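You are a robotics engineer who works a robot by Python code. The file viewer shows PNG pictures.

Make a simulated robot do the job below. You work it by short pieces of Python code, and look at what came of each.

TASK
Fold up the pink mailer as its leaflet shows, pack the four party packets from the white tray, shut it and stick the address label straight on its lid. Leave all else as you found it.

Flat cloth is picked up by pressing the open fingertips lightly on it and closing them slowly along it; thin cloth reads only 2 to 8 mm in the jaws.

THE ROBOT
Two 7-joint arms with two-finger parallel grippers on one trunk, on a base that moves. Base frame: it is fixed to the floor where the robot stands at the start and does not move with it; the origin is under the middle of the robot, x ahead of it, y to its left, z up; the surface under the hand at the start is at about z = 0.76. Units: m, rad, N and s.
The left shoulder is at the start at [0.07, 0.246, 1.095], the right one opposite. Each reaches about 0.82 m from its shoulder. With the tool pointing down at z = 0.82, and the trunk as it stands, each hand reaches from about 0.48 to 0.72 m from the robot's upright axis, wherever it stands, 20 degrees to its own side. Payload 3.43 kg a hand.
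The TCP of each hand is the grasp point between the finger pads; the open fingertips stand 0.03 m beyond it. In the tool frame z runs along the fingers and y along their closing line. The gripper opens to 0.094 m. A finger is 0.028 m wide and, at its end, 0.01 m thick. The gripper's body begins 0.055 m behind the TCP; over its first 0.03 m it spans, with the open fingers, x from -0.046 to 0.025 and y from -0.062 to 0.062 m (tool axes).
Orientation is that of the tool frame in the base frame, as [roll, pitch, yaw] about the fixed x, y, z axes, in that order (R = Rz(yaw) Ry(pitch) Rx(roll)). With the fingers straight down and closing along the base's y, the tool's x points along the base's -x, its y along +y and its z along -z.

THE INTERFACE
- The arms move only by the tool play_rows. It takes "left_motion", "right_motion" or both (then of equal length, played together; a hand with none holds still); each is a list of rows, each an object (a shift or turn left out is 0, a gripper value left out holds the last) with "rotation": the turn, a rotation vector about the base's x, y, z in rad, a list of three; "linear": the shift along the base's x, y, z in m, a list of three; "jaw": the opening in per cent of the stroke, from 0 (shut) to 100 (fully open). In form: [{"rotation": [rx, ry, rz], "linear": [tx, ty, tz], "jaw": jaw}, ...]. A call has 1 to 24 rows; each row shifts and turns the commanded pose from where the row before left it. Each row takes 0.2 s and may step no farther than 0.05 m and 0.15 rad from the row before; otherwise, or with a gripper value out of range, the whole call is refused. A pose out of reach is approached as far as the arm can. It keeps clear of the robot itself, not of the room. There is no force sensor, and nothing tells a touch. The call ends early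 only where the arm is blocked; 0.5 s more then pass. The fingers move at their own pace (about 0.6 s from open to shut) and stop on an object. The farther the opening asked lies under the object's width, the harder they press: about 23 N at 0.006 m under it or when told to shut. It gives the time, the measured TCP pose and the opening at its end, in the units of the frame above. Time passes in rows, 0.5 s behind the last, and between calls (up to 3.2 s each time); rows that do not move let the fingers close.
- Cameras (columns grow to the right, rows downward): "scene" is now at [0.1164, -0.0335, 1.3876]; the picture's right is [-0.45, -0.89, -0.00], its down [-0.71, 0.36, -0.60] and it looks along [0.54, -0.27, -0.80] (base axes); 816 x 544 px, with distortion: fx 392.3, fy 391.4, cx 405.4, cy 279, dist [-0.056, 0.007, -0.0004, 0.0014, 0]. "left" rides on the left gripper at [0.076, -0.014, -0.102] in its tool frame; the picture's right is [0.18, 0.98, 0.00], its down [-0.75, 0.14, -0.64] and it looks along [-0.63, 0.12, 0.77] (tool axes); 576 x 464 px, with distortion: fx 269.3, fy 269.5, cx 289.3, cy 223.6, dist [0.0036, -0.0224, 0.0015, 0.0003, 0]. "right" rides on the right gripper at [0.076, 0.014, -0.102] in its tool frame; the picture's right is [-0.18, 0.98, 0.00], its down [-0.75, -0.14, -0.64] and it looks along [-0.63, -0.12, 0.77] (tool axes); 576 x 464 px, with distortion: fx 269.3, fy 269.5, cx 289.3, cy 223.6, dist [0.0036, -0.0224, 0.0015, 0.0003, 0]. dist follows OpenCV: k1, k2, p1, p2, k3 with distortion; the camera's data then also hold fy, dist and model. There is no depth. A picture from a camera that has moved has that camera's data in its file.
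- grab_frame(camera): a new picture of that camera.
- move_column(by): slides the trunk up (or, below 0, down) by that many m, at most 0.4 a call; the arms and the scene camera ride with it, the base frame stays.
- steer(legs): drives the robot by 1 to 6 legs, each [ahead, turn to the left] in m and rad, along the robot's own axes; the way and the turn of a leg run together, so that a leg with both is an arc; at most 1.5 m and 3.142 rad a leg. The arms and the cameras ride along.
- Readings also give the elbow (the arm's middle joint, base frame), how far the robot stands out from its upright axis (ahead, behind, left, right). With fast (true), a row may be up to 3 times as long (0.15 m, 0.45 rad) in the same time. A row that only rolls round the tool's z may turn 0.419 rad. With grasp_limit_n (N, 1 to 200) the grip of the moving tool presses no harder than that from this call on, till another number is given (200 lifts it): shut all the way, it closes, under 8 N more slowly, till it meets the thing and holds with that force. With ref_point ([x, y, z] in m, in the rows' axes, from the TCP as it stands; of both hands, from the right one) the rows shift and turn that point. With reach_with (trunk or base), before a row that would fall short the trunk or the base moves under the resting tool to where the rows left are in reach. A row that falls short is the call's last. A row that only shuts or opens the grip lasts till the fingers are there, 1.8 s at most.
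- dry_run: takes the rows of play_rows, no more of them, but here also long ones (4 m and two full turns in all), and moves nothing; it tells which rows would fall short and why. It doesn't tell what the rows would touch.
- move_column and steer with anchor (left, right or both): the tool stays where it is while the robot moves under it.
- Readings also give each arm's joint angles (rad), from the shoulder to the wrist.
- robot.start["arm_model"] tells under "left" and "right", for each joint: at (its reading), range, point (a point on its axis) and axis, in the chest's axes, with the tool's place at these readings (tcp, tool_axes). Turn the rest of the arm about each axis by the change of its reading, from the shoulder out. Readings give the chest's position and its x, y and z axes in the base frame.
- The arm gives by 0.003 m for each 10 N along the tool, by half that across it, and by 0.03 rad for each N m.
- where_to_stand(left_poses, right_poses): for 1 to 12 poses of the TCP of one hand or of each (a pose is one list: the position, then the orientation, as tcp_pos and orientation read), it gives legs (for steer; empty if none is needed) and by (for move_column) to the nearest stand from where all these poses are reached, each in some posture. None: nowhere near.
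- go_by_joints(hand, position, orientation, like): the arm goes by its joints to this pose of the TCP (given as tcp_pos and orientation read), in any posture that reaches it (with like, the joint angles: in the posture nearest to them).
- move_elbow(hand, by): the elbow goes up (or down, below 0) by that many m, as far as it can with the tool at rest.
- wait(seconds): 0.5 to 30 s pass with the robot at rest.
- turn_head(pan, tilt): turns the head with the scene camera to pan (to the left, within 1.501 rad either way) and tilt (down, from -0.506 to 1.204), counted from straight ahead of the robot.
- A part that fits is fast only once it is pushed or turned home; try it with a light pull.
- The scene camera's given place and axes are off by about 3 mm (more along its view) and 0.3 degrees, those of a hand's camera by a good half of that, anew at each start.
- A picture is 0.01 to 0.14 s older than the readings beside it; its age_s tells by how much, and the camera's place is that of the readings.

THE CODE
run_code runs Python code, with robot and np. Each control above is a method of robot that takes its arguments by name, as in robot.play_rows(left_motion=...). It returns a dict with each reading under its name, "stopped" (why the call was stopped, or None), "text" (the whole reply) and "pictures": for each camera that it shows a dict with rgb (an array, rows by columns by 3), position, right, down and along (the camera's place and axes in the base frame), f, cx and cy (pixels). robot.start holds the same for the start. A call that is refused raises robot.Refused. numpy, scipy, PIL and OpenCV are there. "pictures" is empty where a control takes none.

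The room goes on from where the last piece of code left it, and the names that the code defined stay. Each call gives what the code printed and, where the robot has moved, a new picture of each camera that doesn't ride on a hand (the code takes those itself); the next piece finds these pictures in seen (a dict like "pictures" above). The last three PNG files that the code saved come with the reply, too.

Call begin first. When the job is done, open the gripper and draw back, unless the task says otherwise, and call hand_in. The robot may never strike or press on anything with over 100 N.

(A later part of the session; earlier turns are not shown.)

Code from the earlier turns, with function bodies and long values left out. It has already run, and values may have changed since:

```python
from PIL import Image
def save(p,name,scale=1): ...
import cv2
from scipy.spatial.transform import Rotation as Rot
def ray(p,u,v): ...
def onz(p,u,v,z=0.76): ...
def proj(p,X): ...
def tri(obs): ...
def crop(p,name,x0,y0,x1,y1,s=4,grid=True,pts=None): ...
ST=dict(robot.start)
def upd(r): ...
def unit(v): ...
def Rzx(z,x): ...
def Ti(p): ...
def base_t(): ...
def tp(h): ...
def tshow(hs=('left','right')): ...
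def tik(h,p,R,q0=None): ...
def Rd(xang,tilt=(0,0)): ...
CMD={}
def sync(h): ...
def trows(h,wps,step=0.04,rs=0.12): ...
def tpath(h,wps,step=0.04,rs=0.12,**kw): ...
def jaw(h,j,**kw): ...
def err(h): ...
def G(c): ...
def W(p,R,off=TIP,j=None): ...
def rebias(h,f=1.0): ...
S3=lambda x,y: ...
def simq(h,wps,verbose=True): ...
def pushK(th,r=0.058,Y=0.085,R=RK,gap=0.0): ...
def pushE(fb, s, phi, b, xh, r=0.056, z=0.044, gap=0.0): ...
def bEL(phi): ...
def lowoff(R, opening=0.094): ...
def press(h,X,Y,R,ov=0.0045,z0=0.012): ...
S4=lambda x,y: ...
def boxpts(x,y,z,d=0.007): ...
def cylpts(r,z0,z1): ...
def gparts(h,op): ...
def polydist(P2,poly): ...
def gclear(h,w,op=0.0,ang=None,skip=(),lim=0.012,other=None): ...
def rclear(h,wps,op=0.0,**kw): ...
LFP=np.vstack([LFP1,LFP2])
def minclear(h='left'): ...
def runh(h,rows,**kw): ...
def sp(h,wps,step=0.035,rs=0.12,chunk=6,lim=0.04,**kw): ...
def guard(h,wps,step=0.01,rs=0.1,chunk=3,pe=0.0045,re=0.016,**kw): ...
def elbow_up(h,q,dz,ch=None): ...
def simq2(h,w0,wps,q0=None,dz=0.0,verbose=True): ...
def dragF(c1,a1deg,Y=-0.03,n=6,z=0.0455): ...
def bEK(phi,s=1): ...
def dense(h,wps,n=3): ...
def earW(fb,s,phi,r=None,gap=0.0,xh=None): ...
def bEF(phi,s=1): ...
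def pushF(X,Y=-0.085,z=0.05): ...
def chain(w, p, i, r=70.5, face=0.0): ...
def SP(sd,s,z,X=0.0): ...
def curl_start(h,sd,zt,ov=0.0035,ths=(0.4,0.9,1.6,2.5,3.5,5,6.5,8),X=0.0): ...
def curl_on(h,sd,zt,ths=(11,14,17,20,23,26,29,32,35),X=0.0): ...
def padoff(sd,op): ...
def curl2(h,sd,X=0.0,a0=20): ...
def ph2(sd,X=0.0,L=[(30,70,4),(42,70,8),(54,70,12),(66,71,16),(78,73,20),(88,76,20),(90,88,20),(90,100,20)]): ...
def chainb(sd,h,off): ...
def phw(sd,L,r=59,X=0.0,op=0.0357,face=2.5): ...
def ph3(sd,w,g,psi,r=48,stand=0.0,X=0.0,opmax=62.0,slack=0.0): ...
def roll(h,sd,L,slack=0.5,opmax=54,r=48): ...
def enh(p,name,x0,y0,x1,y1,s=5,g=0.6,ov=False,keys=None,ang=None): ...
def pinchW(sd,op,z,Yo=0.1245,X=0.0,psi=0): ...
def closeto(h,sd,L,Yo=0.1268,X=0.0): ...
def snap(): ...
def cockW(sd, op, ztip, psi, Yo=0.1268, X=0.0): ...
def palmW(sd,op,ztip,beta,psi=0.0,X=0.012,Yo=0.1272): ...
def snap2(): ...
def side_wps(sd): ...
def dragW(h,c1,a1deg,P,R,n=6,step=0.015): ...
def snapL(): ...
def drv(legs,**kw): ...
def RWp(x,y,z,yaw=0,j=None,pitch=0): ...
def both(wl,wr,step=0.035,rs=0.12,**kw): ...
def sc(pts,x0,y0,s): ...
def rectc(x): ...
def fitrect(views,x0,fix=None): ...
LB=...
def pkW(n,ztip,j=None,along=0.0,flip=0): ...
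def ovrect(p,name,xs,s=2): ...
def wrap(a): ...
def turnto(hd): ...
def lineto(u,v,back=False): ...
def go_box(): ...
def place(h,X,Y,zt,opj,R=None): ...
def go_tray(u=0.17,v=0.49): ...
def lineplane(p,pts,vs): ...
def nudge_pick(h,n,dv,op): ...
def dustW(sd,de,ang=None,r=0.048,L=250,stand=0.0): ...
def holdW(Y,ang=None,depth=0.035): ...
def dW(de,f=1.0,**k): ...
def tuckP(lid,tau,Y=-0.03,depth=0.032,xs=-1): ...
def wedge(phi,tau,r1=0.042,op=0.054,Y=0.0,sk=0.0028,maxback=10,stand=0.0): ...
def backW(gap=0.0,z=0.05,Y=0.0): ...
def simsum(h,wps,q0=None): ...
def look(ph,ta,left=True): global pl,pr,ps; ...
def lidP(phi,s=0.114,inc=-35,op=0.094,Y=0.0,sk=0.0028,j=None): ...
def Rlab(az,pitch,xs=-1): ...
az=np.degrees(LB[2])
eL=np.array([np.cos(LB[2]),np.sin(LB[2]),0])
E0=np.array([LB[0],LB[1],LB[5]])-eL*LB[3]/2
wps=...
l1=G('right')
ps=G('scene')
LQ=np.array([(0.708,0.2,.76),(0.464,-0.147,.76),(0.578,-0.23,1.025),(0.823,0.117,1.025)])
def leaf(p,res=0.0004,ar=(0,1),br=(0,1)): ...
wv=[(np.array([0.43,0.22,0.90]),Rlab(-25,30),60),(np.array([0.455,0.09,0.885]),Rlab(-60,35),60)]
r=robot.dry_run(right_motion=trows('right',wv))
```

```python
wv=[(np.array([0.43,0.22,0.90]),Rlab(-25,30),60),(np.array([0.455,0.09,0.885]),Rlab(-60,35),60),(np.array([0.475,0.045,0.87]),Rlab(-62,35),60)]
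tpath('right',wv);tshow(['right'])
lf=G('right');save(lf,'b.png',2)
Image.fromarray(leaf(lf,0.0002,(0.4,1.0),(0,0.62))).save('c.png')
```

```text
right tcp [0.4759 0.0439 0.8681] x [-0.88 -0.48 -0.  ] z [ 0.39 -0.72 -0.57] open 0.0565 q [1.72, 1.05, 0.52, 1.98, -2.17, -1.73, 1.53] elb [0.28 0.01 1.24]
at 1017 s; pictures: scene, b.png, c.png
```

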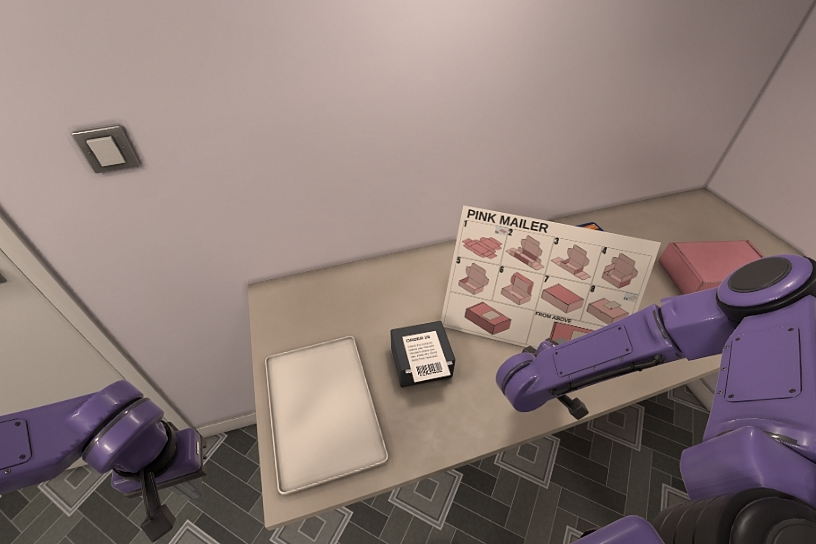

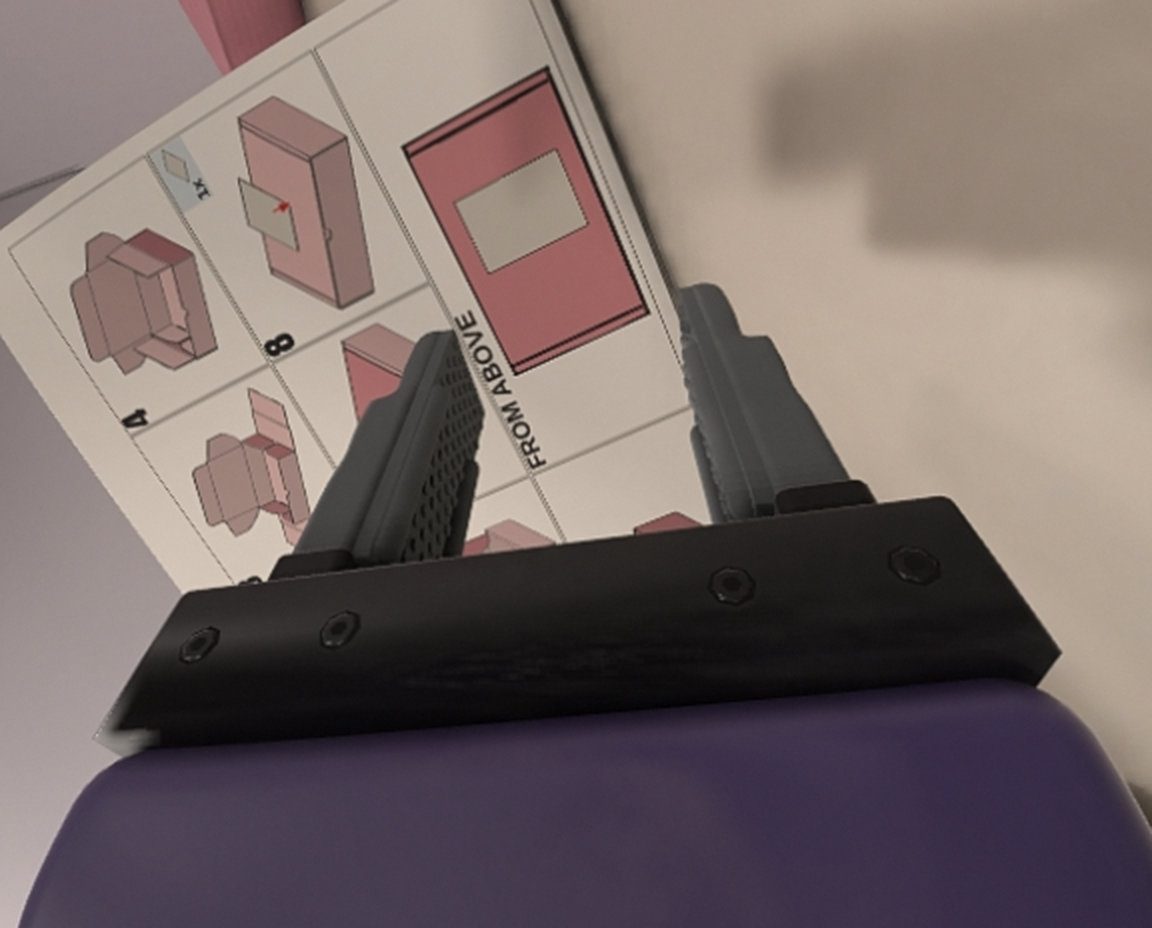

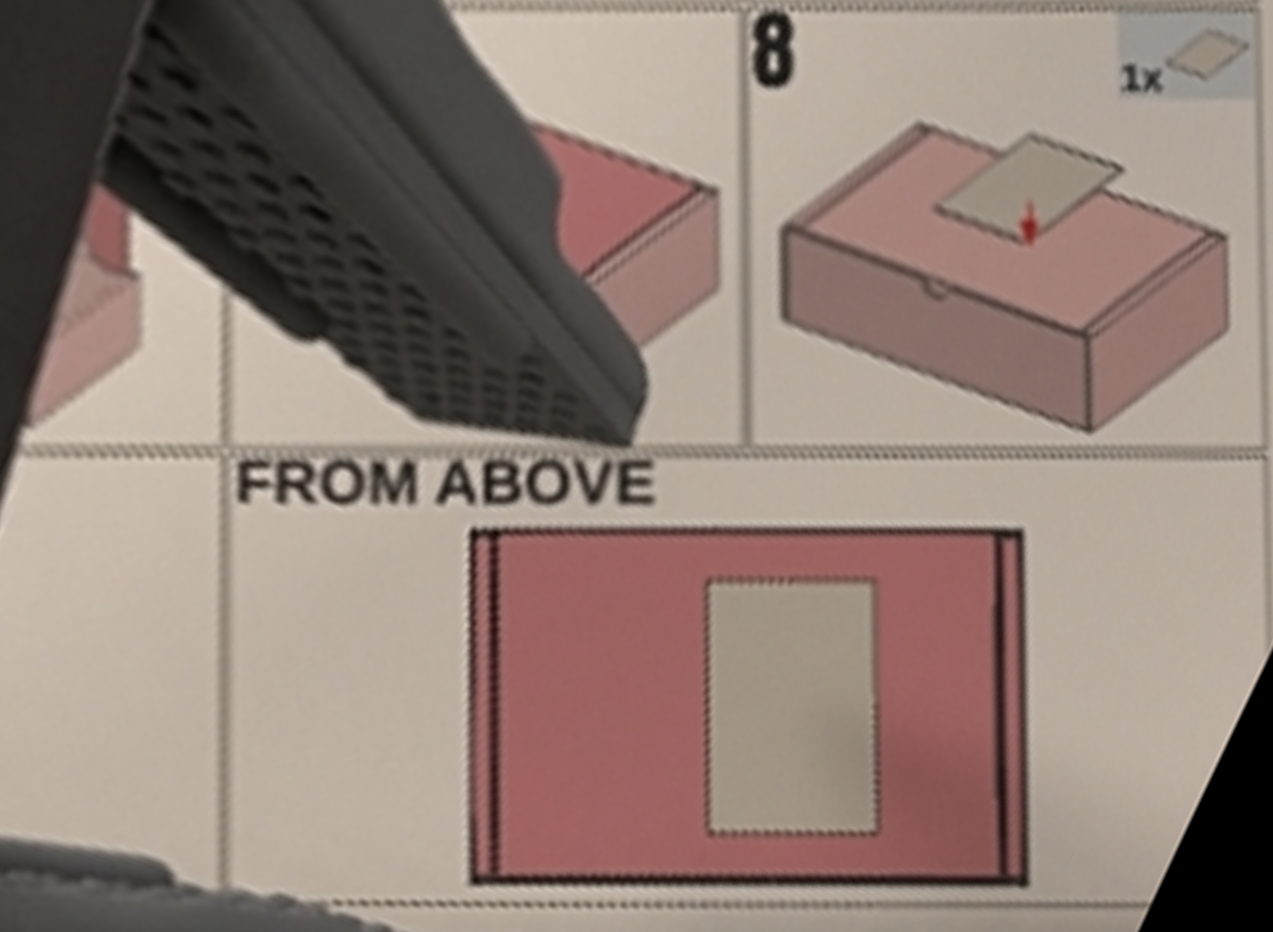

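```python
LTGT=np.array([0.0,-0.020])
tpath('right',[(np.array([0.455,0.09,0.885]),Rlab(-60,35),60),(np.array([0.43,0.22,0.90]),Rlab(-25,30),60),(E0-0.09*eL+[0,0,0.035],Rlab(az,15),60),(E0-0.05*eL+[0,0,0.012],Rlab(az,10),45)])
tshow(['right']);print(err('right'))
l2=G('right');ovrect(l2,'b.png',[LB]);crop(l2,'c.png',220,20,400,200,s=6)
crop(l1,'a.png',220,20,400,200,s=6)
```

```text
right tcp [0.4781 0.2877 0.8475] x [-0.09 -1.   -0.  ] z [ 0.98 -0.09 -0.18] open 0.0426 q [1.4, 0.36, 0.39, 1.92, -2.55, -2.28, 1.96] elb [0.38 0.16 1.17]
(array([-0.0002, -0.001 ,  0.0006]), array([0.005, 0.003, 0.003]))
at 1021 s; pictures: scene, b.png, c.png, a.png
```

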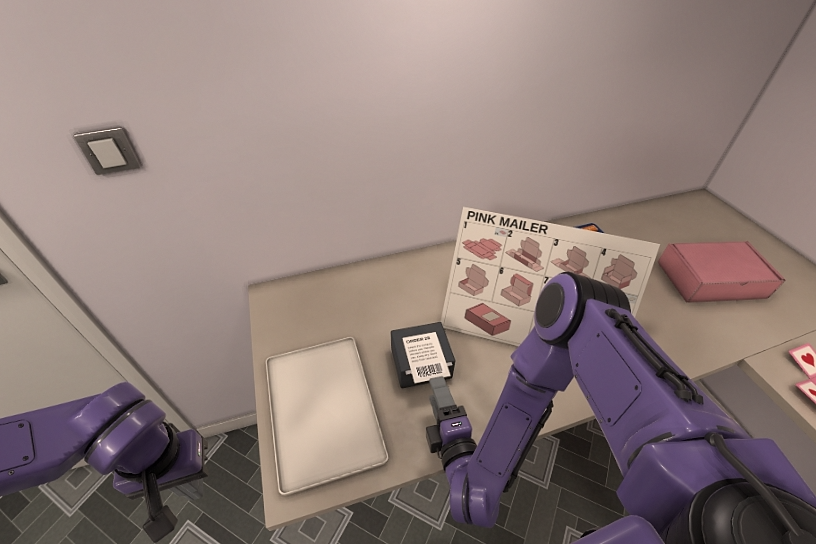

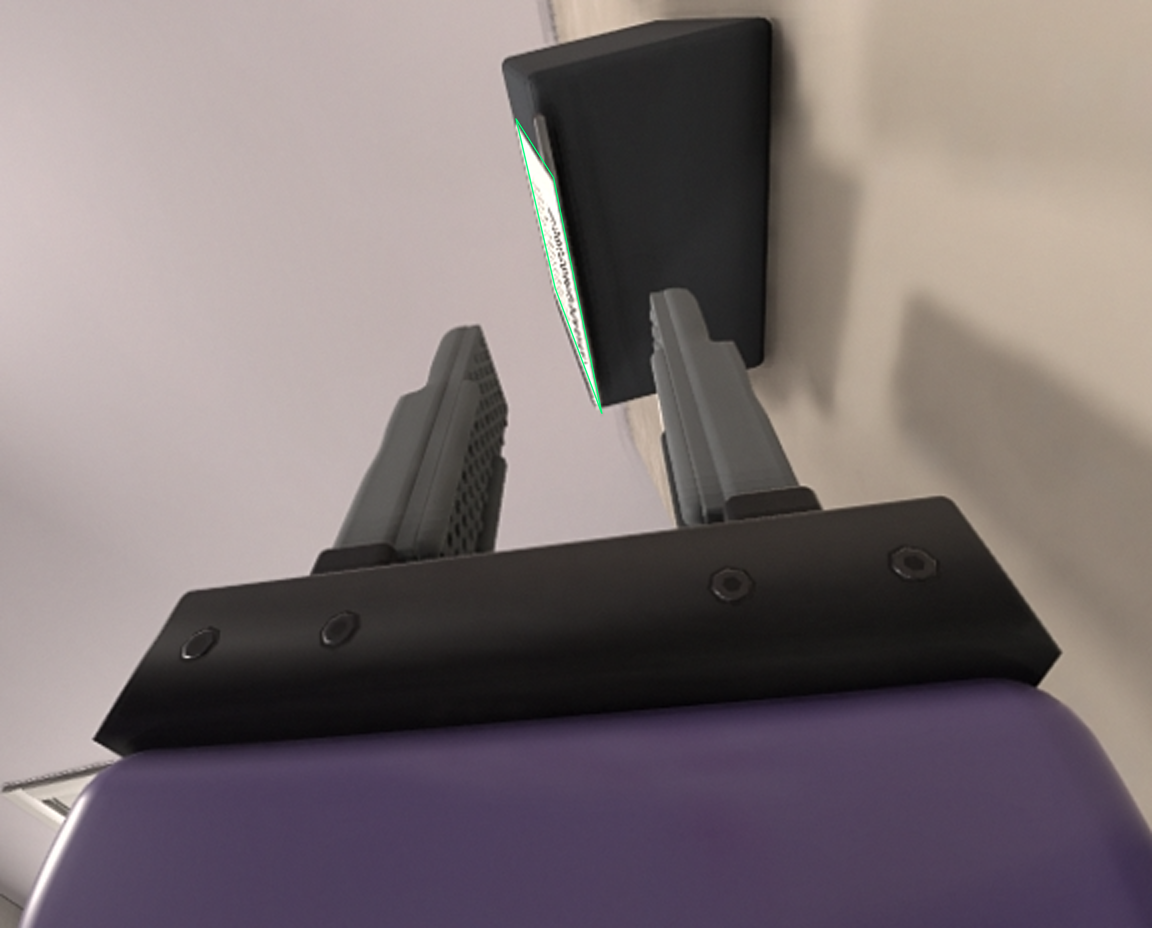

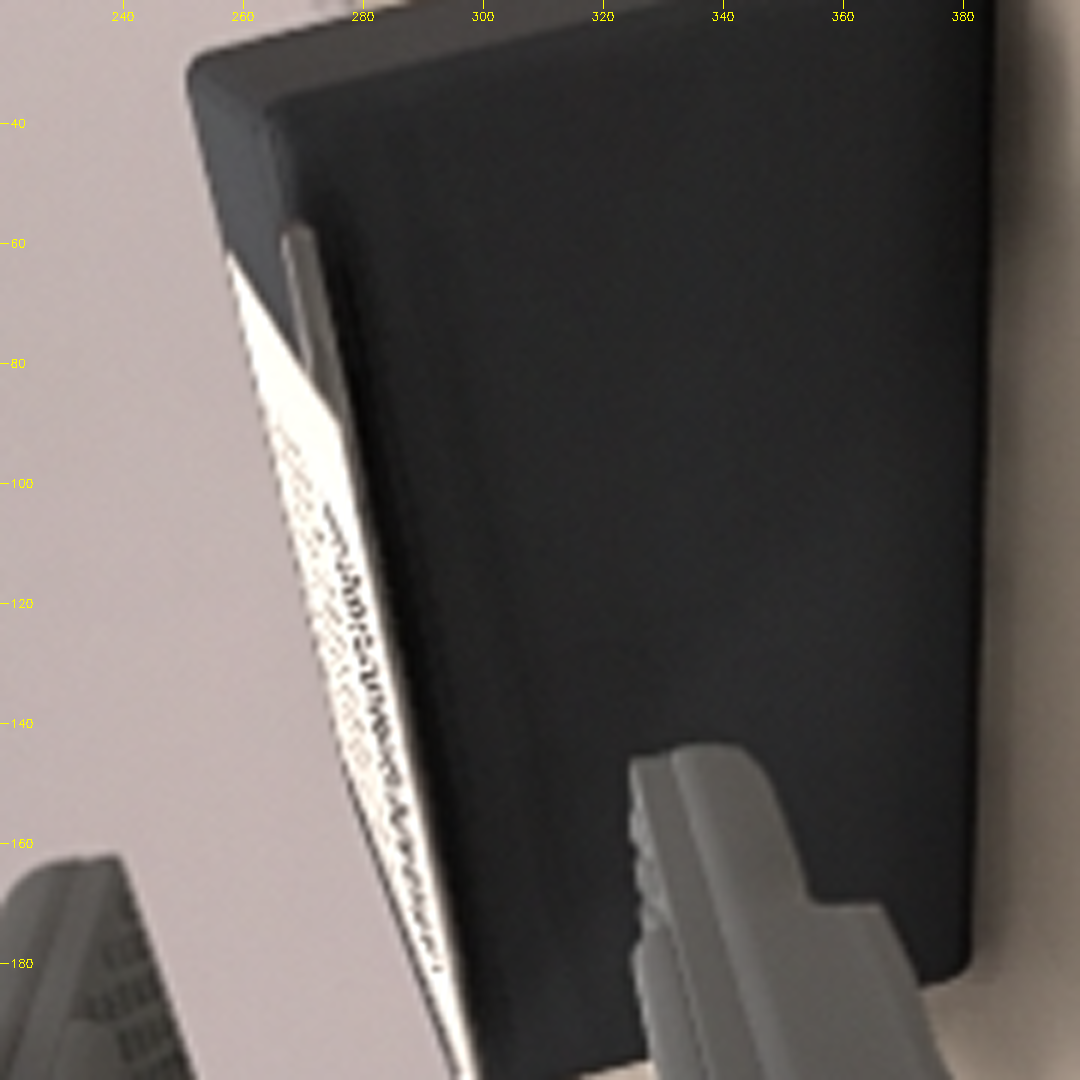

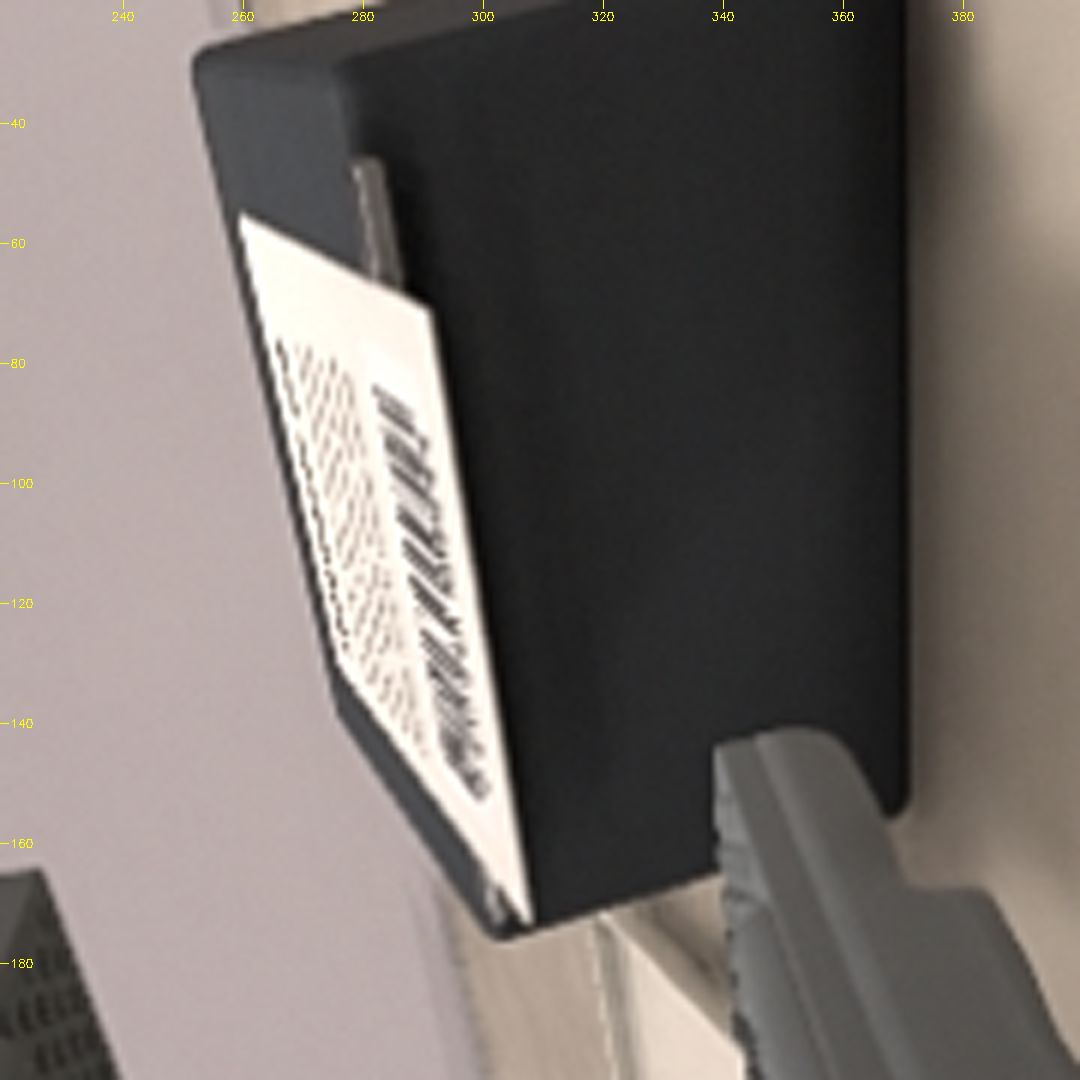

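```python
nL=np.array([-eL[1],eL[0],0])
def Lc(P): return np.array([(P-E0)@eL,(P-E0)@nL,P[2]-E0[2]]).round(4)
print('bar',Lc(tri([(l1,281,46),(l2,269.5,57.3)])[0]),Lc(onz(l1,280.5,46,0.834)))
print('front bottom right',Lc(onz(l2,385,10.5,0.7607)),'left',Lc(onz(l2,381,181.5,0.7607)),Lc(onz(l1,370.5,154.5,0.7607)))
for nm,o in (('FR',[(l1,291.5,71),(l2,276.7,90)]),('FL',[(l1,308.3,173.3),(l2,300,205)]),('BR',[(l1,259.5,55),(l2,257.5,61.5)])):
    X,r=tri(o);print(nm,Lc(X),r,Lc(onz(o[0][0],o[0][1],o[0][2],0.8349)))
ps=G('scene');print([Lc(onz(ps,*q,0.834)) for q in sc([(390,668),(395,686),(672,612),(674,630),(445,738),(665,694),(577,431),(374,464)],340,260,6)])
```

```text
bar [ 0.0305 -0.0487 -0.0026] [ 0.0249 -0.0495 -0.0009]
front bottom right [ 0.0339 -0.0573 -0.0742] left [ 0.0333  0.0595 -0.0742] [ 0.0353  0.0599 -0.0742]
FR [ 0.0032 -0.0367 -0.0004] [array([-0.1, -0.2]), array([0.1, 0.1])] [ 0.0016 -0.0369 -0.    ]
FL [ 0.0056  0.0418 -0.0007] [array([-0.4, -0.3]), array([0.5, 0.3])] [ 0.0016  0.0399 -0.    ]
BR [ 0.1214 -0.0361  0.0002] [array([0.2, 0.4]), array([-0.2, -0.5])] [ 0.1236 -0.0362 -0.    ]
[array([ 0.0314,  0.052 , -0.0009]), array([ 0.0241,  0.0518, -0.0009]), array([ 0.0315, -0.05  , -0.0009]), array([ 0.0243, -0.0485, -0.0009]), array([ 0.0009,  0.0398, -0.0009]), array([ 0.0006, -0.0378, -0.0009]), array([ 0.115 , -0.0389, -0.0009]), array([ 0.1169,  0.0387, -0.0009])]
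at 1021 s; pictures: none, as the robot has not moved
```

```python
def labW(d,dz=0.0,pitch=2,j=None,dy=0.001):
    R=Rlab(az,pitch);return (E0+eL*(d+0.001)+nL*dy+[0,0,dz-0.0004]-R.apply([0,0,0.03]),R,j)
tpath('right',[labW(-0.012,j=30)],step=0.01);rebias('right',0.6);tpath('right',[labW(-0.004,j=30)],step=0.01);print(err('right'))
tpath('right',[labW(0.016,j=30)],step=0.005);p,R=tp('right');print(err('right'),Lc(p+R.apply([0,0,0.03])));tshow(['right'])
l3=G('right');ovrect(l3,'b.png',[LB]);crop(l3,'c.png',200,60,400,280,s=5,pts=proj(l3,np.array([p+R.apply([x,0,0.03]) for x in(0.014,0,-0.014)])))
```

```text
(array([0.0008, 0.0002, 0.0007]), array([-0.   ,  0.007,  0.001]))
(array([0.0011, 0.001 , 0.0015]), array([-0.   ,  0.007,  0.001])) [0.018  0.0021 0.0009]
right tcp [0.5163 0.2874 0.8371] x [-0.09 -1.    0.  ] z [ 1.   -0.09 -0.04] open 0.0286 q [1.34, 0.28, 0.37, 1.71, -2.51, -2.3, 2.04] elb [0.39 0.19 1.15]
at 1023 s; pictures: scene, b.png, c.png
```

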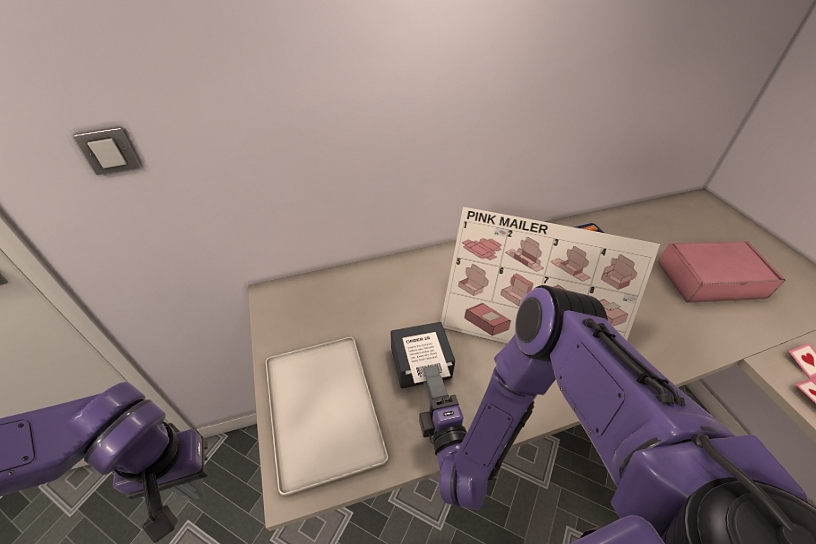

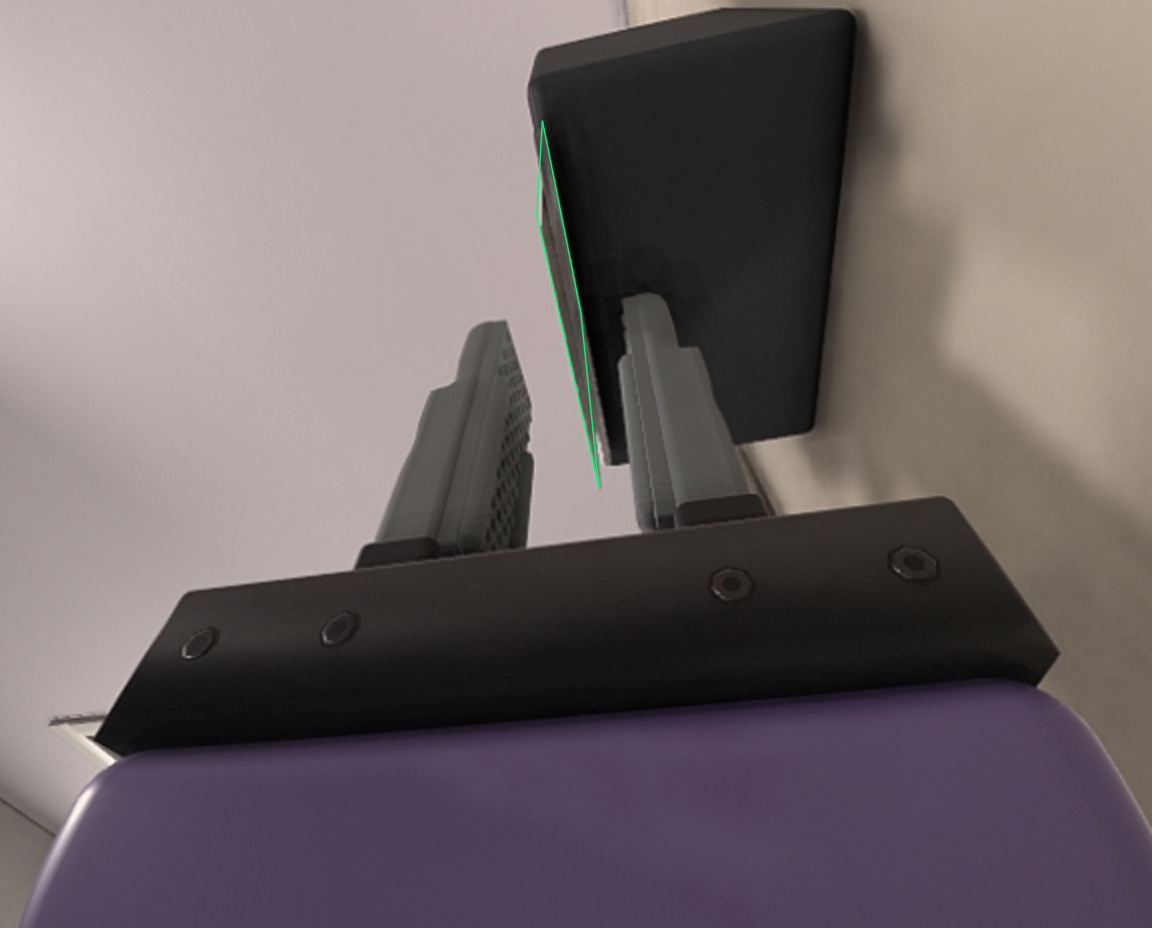

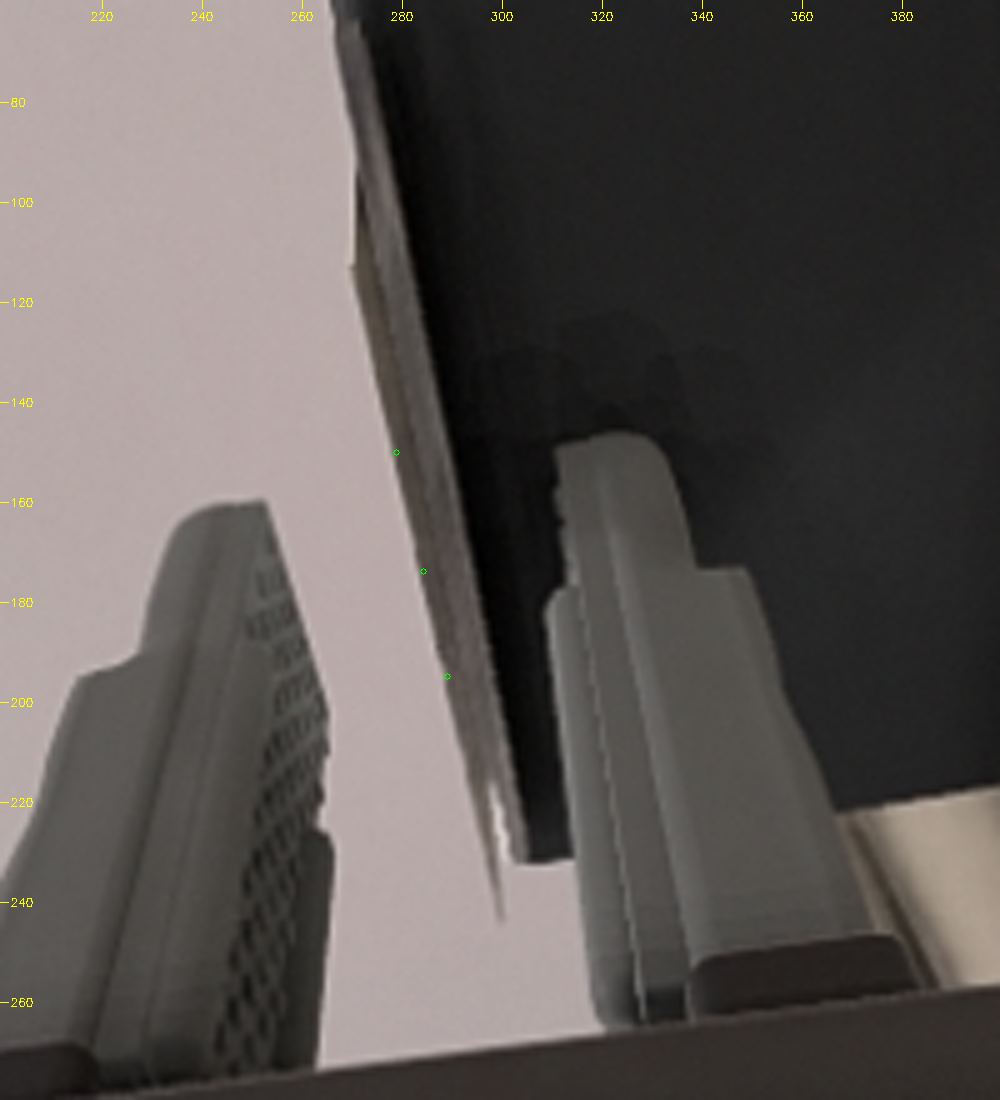

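```python
tpath('right',[labW(0.016,dz=-0.001,j=30)],step=0.005)
jaw('right',0,grasp_limit_n=25);p,R=tp('right');print(ST['right_opening'],err('right'),Lc(p+R.apply([0,0,0.03])))
l4=G('right');crop(l4,'a.png',200,20,400,260,s=4)
tpath('right',[labW(0.016,dz=0.004,j=0)],step=0.002);p,R=tp('right');print(ST['right_opening'],err('right'),Lc(p+R.apply([0,0,0.03])))
l5=G('right');crop(l5,'b.png',200,20,400,260,s=4)
ps=G('scene');crop(ps,'c.png',370,300,490,420,s=7)
```

```text
0.0 (array([-0.0011,  0.0009,  0.002 ]), array([-0.001, -0.008,  0.004])) [0.0158 0.002  0.0009]
0.0 (array([0.001 , 0.0009, 0.0026]), array([-0.001,  0.001,  0.002])) [0.0179 0.002  0.0062]
at 1026 s; pictures: scene, a.png, b.png, c.png
```

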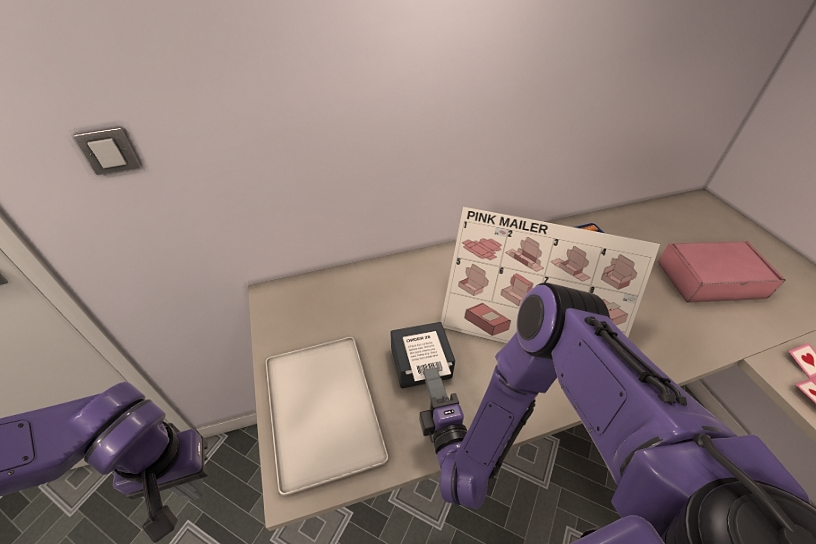

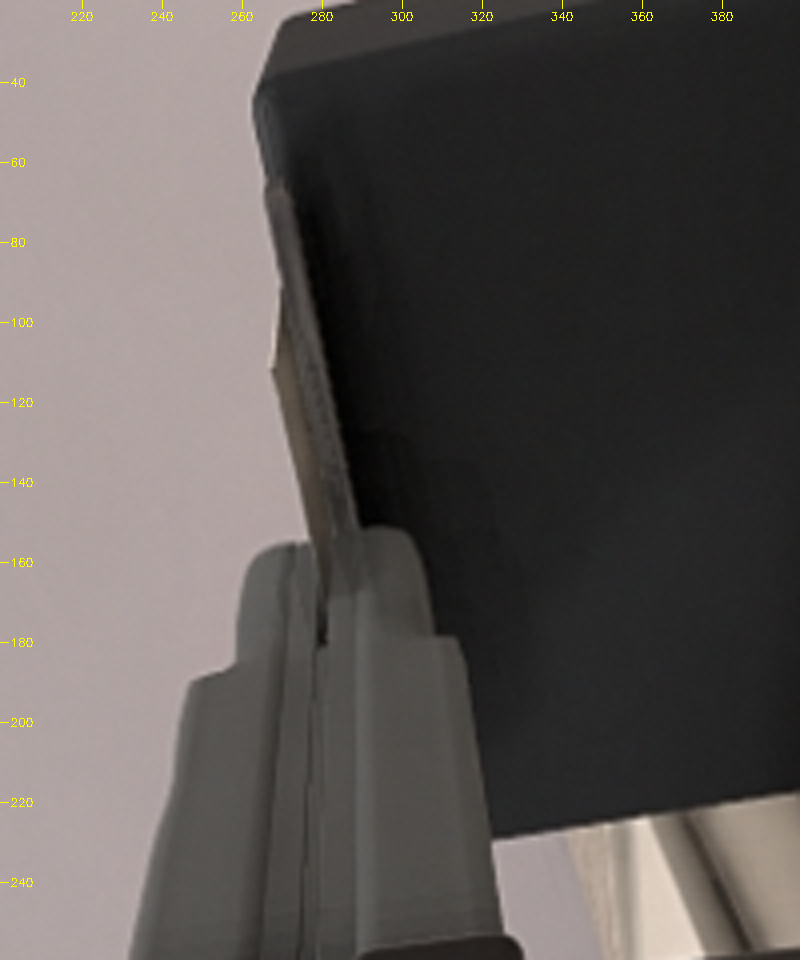

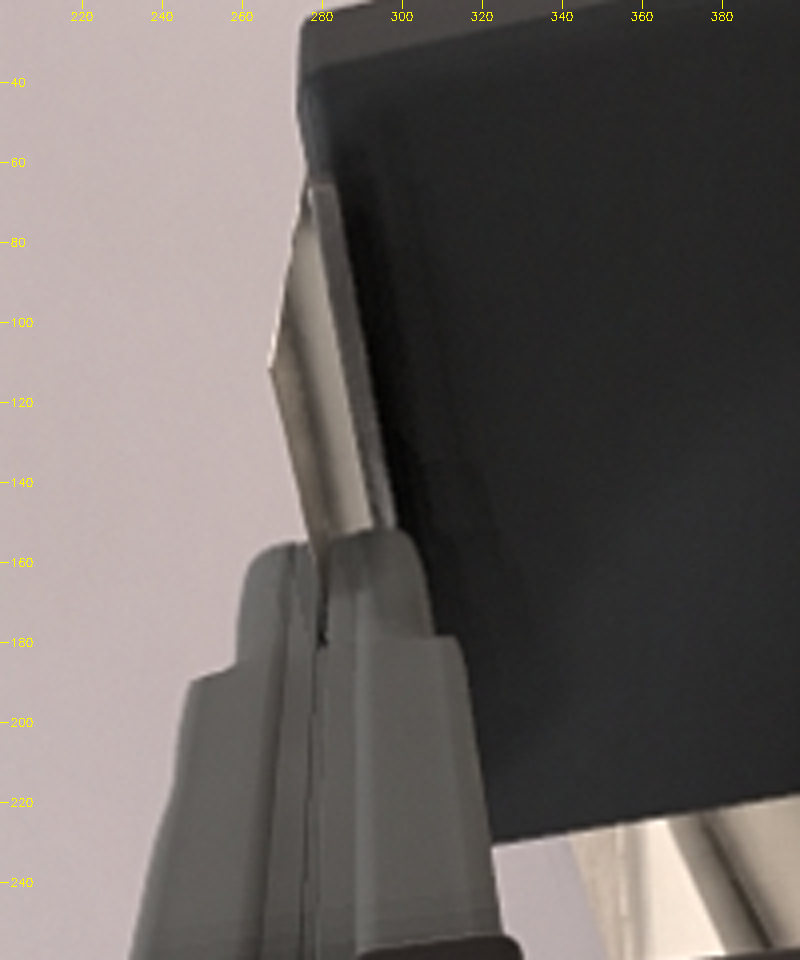

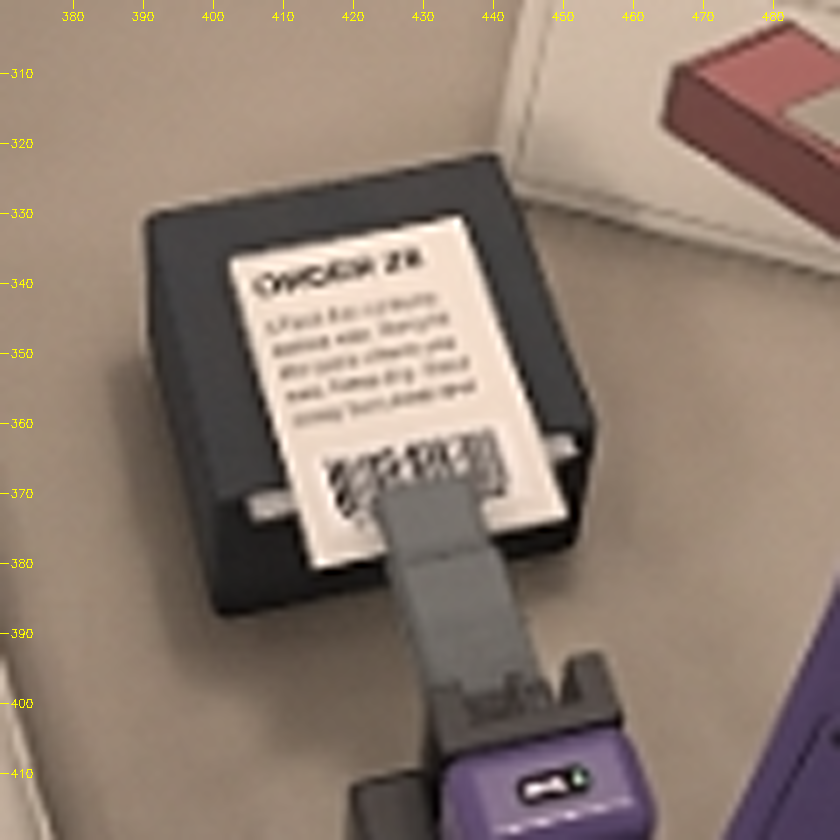

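```python
tpath('right',[labW(0.016,dz=0.018,j=0)],step=0.003);print(ST['right_opening'],err('right'))
l6=G('right');crop(l6,'a.png',200,0,400,240,s=4)
tpath('right',[labW(0.014,dz=0.04,j=0)],step=0.004);print(ST['right_opening'],err('right'))
l7=G('right');crop(l7,'b.png',200,0,400,240,s=4)
ps=G('scene');crop(ps,'c.png',370,290,490,410,s=7)
```

```text
0.0 (array([-0.0001, -0.0008,  0.0018]), array([0.   , 0.004, 0.002]))
0.0 (array([0.001 , 0.0004, 0.0006]), array([0.   , 0.001, 0.002]))
at 1029 s; pictures: scene, a.png, b.png, c.png
```

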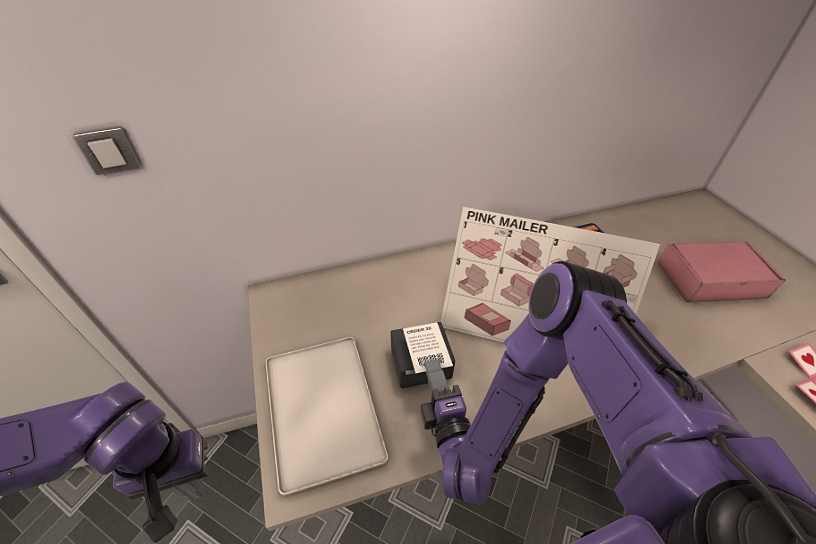

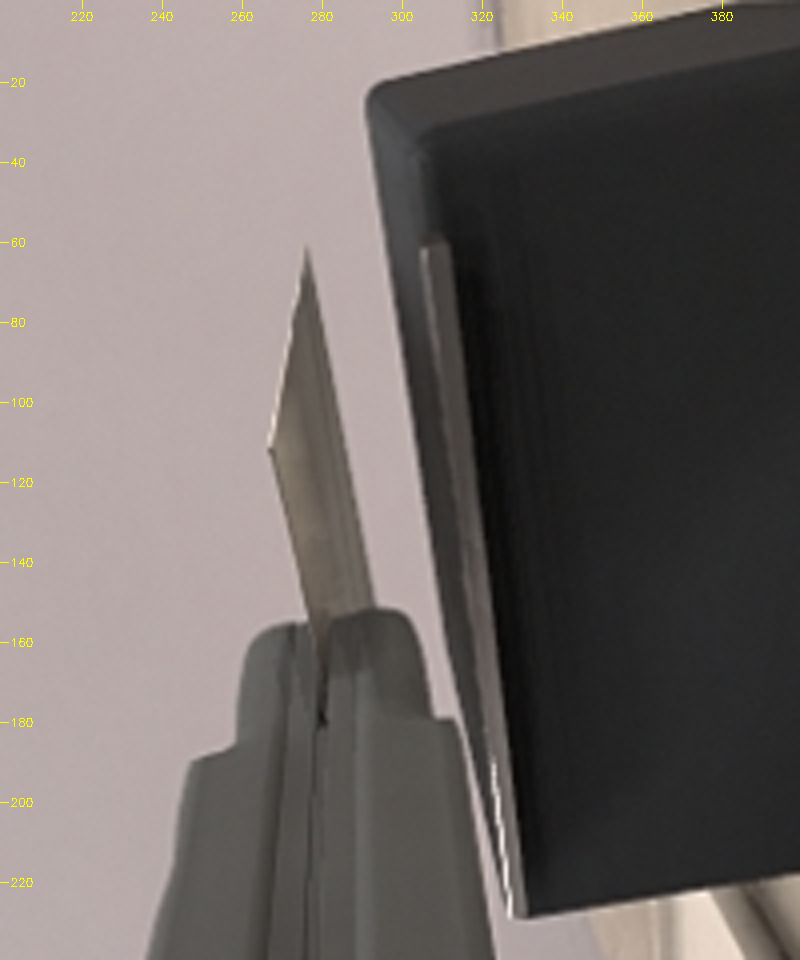

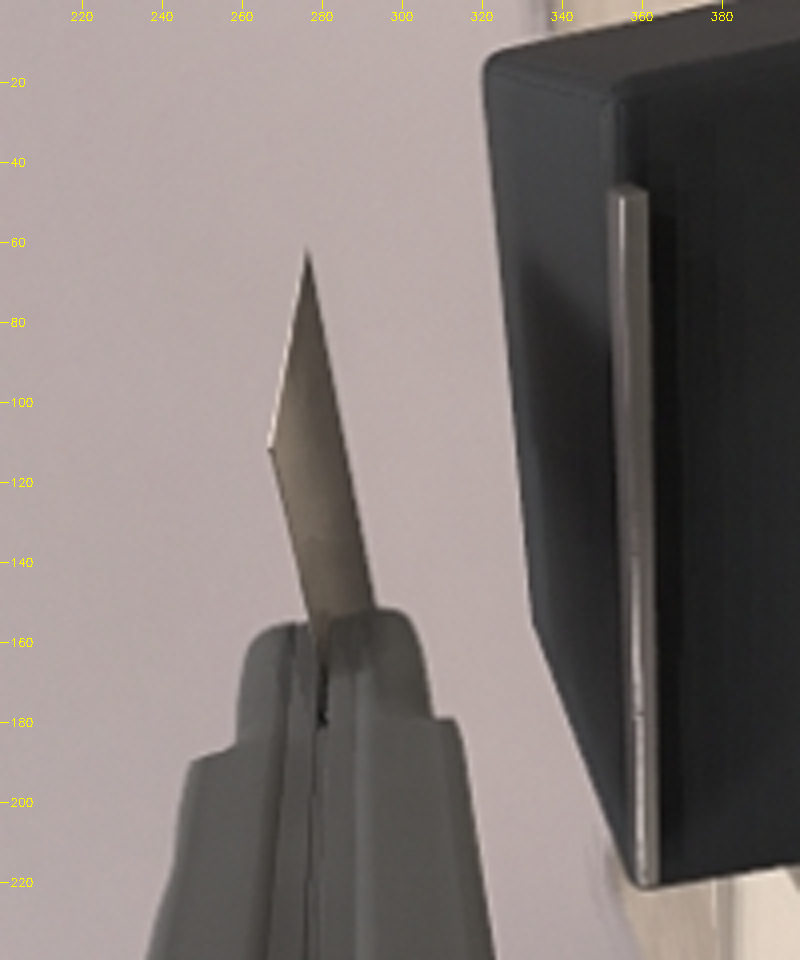

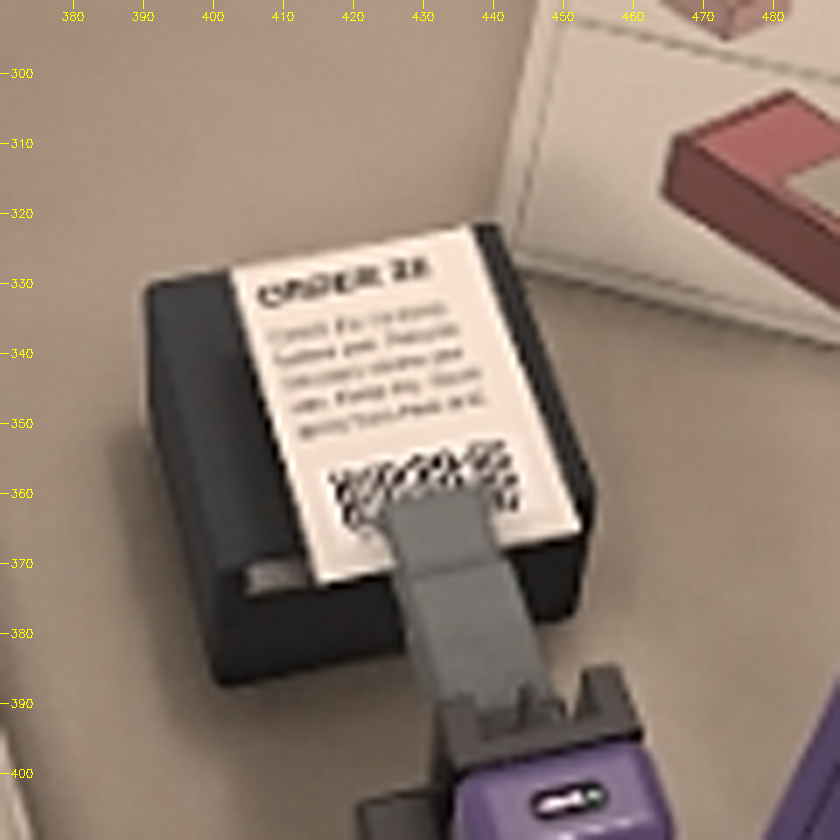

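```python
p,R=tp('right');LT0=R.inv().apply(np.array([0,0,0]))
def toolray(pic,u,v):
    p,R=tp('right');return R.inv().apply(pic['position']-p),R.inv().apply(ray(pic,u,v))
for nm,uv in (('near',(267.0,112.3)),('far',(276.2,61.3))):
    o,d=toolray(l7,*uv);print(nm,[ (o+d*(x-o[0])/d[0]).round(4) for x in (0.038,0.040)],'y=0:',(o+d*(0-o[1])/d[1]).round(4))
def RlB(pitch): return Rlab(0,pitch)
def layW(pitch,dz=0.0,dx=0.0,j=None):
    # label's far edge centre on the lid
    return W([LTGT[0]+0.0572+dx,LTGT[1],0.0745+dz],RlB(pitch),np.array([0.002,0,0.128]),j)
def hypo(S,h,wps,q0):
    global LFP
    u,v,hd=base_t();Rr=Rot.from_euler('z',hd-S[2],degrees=True);f=lambda P:Rr.apply(P-[S[0],S[1],0])+[u,v,0]
    L0=LFP;LFP=f(L0);out=[];q=np.array(q0);c0=CMD[h]
    try:
        ws=[(f(w[0]),Rr*w[1]) for w in wps];CMD[h]=tp(h) if q0 is None else ws[0]
        for i in range(3): q,e=tik(h,ws[0][0],ws[0][1],q)
        return simsum(h,ws,q),[np.round(Rot.from_euler('z',-hd,degrees=True).apply(w[0]-w[1].apply([0,0,0.195])-[u,v,0]),2).tolist() for w in ws[-1:]]
    finally: LFP=L0;CMD[h]=c0
Rp=Rzx(unit([-0.15,-0.5,-0.85]),[1,0,0])
for S in [(0.278,-0.359,-32.8),(0.22,-0.32,-33),(0.17,-0.29,-33),(0.12,-0.26,-33)]:
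    print(S);print('  R',hypo(S,'right',[layW(10,0.04),layW(10),layW(10,0,-0.04)],ST['right_joint angles']))
    for xa in (-90,180):
        Rp=Rzx(unit([0.0,-0.45,-0.89]),[np.cos(np.radians(xa)),np.sin(np.radians(xa)),0])
        print('  L',xa,hypo(S,'left',[W([0.05,0.1,0.16],Rp),W([0.05,-0.02,0.12],Rp),W([0.05,-0.02,0.075],Rp)],[1.8,0.3,1.0,1.8,1.3,1.3,-1.8 if xa==180 else -0.6]))
print(ST['stands out'],ST['trunk travel left (down, up)'])
```

```text
near [array([ 0.038 , -0.0003,  0.0111]), array([0.04  , 0.0006, 0.0043])] y=0: [0.0387 0.     0.0087]
far [array([ 0.038 , -0.0005,  0.1277]), array([0.04  , 0.0004, 0.1138])] y=0: [0.0391 0.     0.1202]
(0.278, -0.359, -32.8)
  R ({'e': np.float64(0.0), 'cl': 0.155, 'qmin': [1.28, 0.03, 0.37, 2.01, -2.58, -2.56, 1.91], 'qmax': [1.48, 0.12, 0.4, 2.15, -2.54, -2.4, 1.96]}, [[0.14, -0.14, 0.89]])
  L -90 ({'e': np.float64(0.0001), 'cl': 0.129, 'qmin': [1.43, 0.4, 1.08, 1.65, 1.15, 0.72, -0.26], 'qmax': [1.67, 0.87, 1.16, 2.09, 1.22, 0.83, -0.09]}, [[0.44, 0.06, 1.04]])
  L 180 ({'e': np.float64(0.0), 'cl': 0.134, 'qmin': [1.47, 0.39, 1.03, 1.65, 1.18, 0.69, -1.81], 'qmax': [1.72, 0.86, 1.12, 2.09, 1.25, 0.79, -1.64]}, [[0.44, 0.06, 1.04]])
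(0.22, -0.32, -33)
  R ({'e': np.float64(0.0), 'cl': 0.155, 'qmin': [1.45, -0.04, 0.31, 1.9, -2.64, -2.27, 1.88], 'qmax': [1.63, 0.03, 0.34, 2.04, -2.62, -2.11, 1.92]}, [[0.21, -0.14, 0.89]])
  L -90 ({'e': np.float64(0.0001), 'cl': 0.11, 'qmin': [1.4, 0.31, 1.16, 1.35, 1.42, 0.76, -0.5], 'qmax': [1.62, 0.77, 1.21, 1.82, 1.42, 0.86, -0.42]}, [[0.51, 0.06, 1.04]])
  L 180 ({'e': np.float64(0.0), 'cl': 0.114, 'qmin': [1.42, 0.3, 1.12, 1.35, 1.45, 0.74, -2.07], 'qmax': [1.65, 0.76, 1.17, 1.82, 1.46, 0.83, -1.99]}, [[0.51, 0.06, 1.04]])
(0.17, -0.29, -33)
  R ({'e': np.float64(0.0), 'cl': 0.155, 'qmin': [1.54, -0.11, 0.26, 1.77, -2.69, -2.04, 1.87], 'qmax': [1.7, -0.05, 0.29, 1.91, -2.67, -1.88, 1.91]}, [[0.27, -0.14, 0.89]])
  L -90 ({'e': np.float64(0.0001), 'cl': 0.086, 'qmin': [1.35, 0.19, 1.21, 1.02, 1.56, 0.85, -0.77], 'qmax': [1.58, 0.66, 1.26, 1.56, 1.6, 0.92, -0.72]}, [[0.57, 0.07, 1.04]])
  L 180 ({'e': np.float64(0.0), 'cl': 0.089, 'qmin': [1.36, 0.18, 1.18, 1.02, 1.59, 0.84, -2.34], 'qmax': [1.6, 0.65, 1.23, 1.56, 1.64, 0.9, -2.29]}, [[0.57, 0.07, 1.04]])
(0.12, -0.26, -33)
  R ({'e': np.float64(0.0), 'cl': 0.155, 'qmin': [1.59, -0.15, 0.21, 1.61, -2.76, -1.81, 1.85], 'qmax': [1.73, -0.1, 0.24, 1.74, -2.74, -1.66, 1.89]}, [[0.33, -0.13, 0.89]])
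  L -90 ({'e': np.float64(0.0001), 'cl': 0.09, 'qmin': [1.26, -0.12, 1.26, 0.34, 1.68, 1.0, -1.26], 'qmax': [1.53, 0.52, 1.33, 1.25, 1.77, 1.06, -0.95]}, [[0.63, 0.07, 1.04]])
  L 180 ({'e': np.float64(0.0001), 'cl': 0.091, 'qmin': [1.26, -0.12, 1.23, 0.34, 1.72, 0.98, -2.83], 'qmax': [1.55, 0.51, 1.3, 1.25, 1.81, 1.05, -2.53]}, [[0.63, 0.07, 1.04]])
[0.502, 0.272, 0.538, 0.4] [-0.824, 0.016]
at 1029 s; pictures: none, as the robot has not moved
```

```python
wps=[(np.array([0.47,0.29,0.92]),Rlab(az,8)),(np.array([0.44,0.295,0.97]),Rlab(az,50)),RWp(0.39,-0.19,1.0,yaw=90)]
print(simsum('right',wps))
tpath('right',wps,step=0.025,rs=0.1);tshow()
l8=G('right');crop(l8,'a.png',200,0,400,240,s=4)
lineto(-0.03,-0.155,back=True)
l9=G('right');crop(l9,'b.png',200,0,400,240,s=4)
```

```text
{'e': np.float64(0.0226), 'cl': 0.277, 'qmin': [1.58, -0.38, 0.04, 2.17, -2.59, -2.43, 1.0], 'qmax': [2.68, 0.44, 0.38, 2.49, -2.35, 0.59, 1.99]}
!! None ['right hand out of reach, approached as far as the arm can: row 10 (row 10: joint 4 at its end (1 is at the shoulder); short by 0.005 m and 0.035 rad)']
Traceback (most recent call last):
  File "code214", line 3, in <module>
    tpath('right',wps,step=0.025,rs=0.1);tshow()
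    ~~~~~^^^^^^^^^^^^^^^^^^^^^^^^^^^^^^^
  File "code25", line 24, in tpath
    rows=trows(h,wps,step,rs); run(rows if h=='left' else None,rows if h=='right' else None,**kw)
                               ~~~^^^^^^^^^^^^^^^^^^^^^^^^^^^^^^^^^^^^^^^^^^^^^^^^^^^^^^^^^^^^^^^
  File "code25", line 21, in run
    raise RuntimeError('motion ended early')
RuntimeError: motion ended early
at 1031 s; pictures: scene
```

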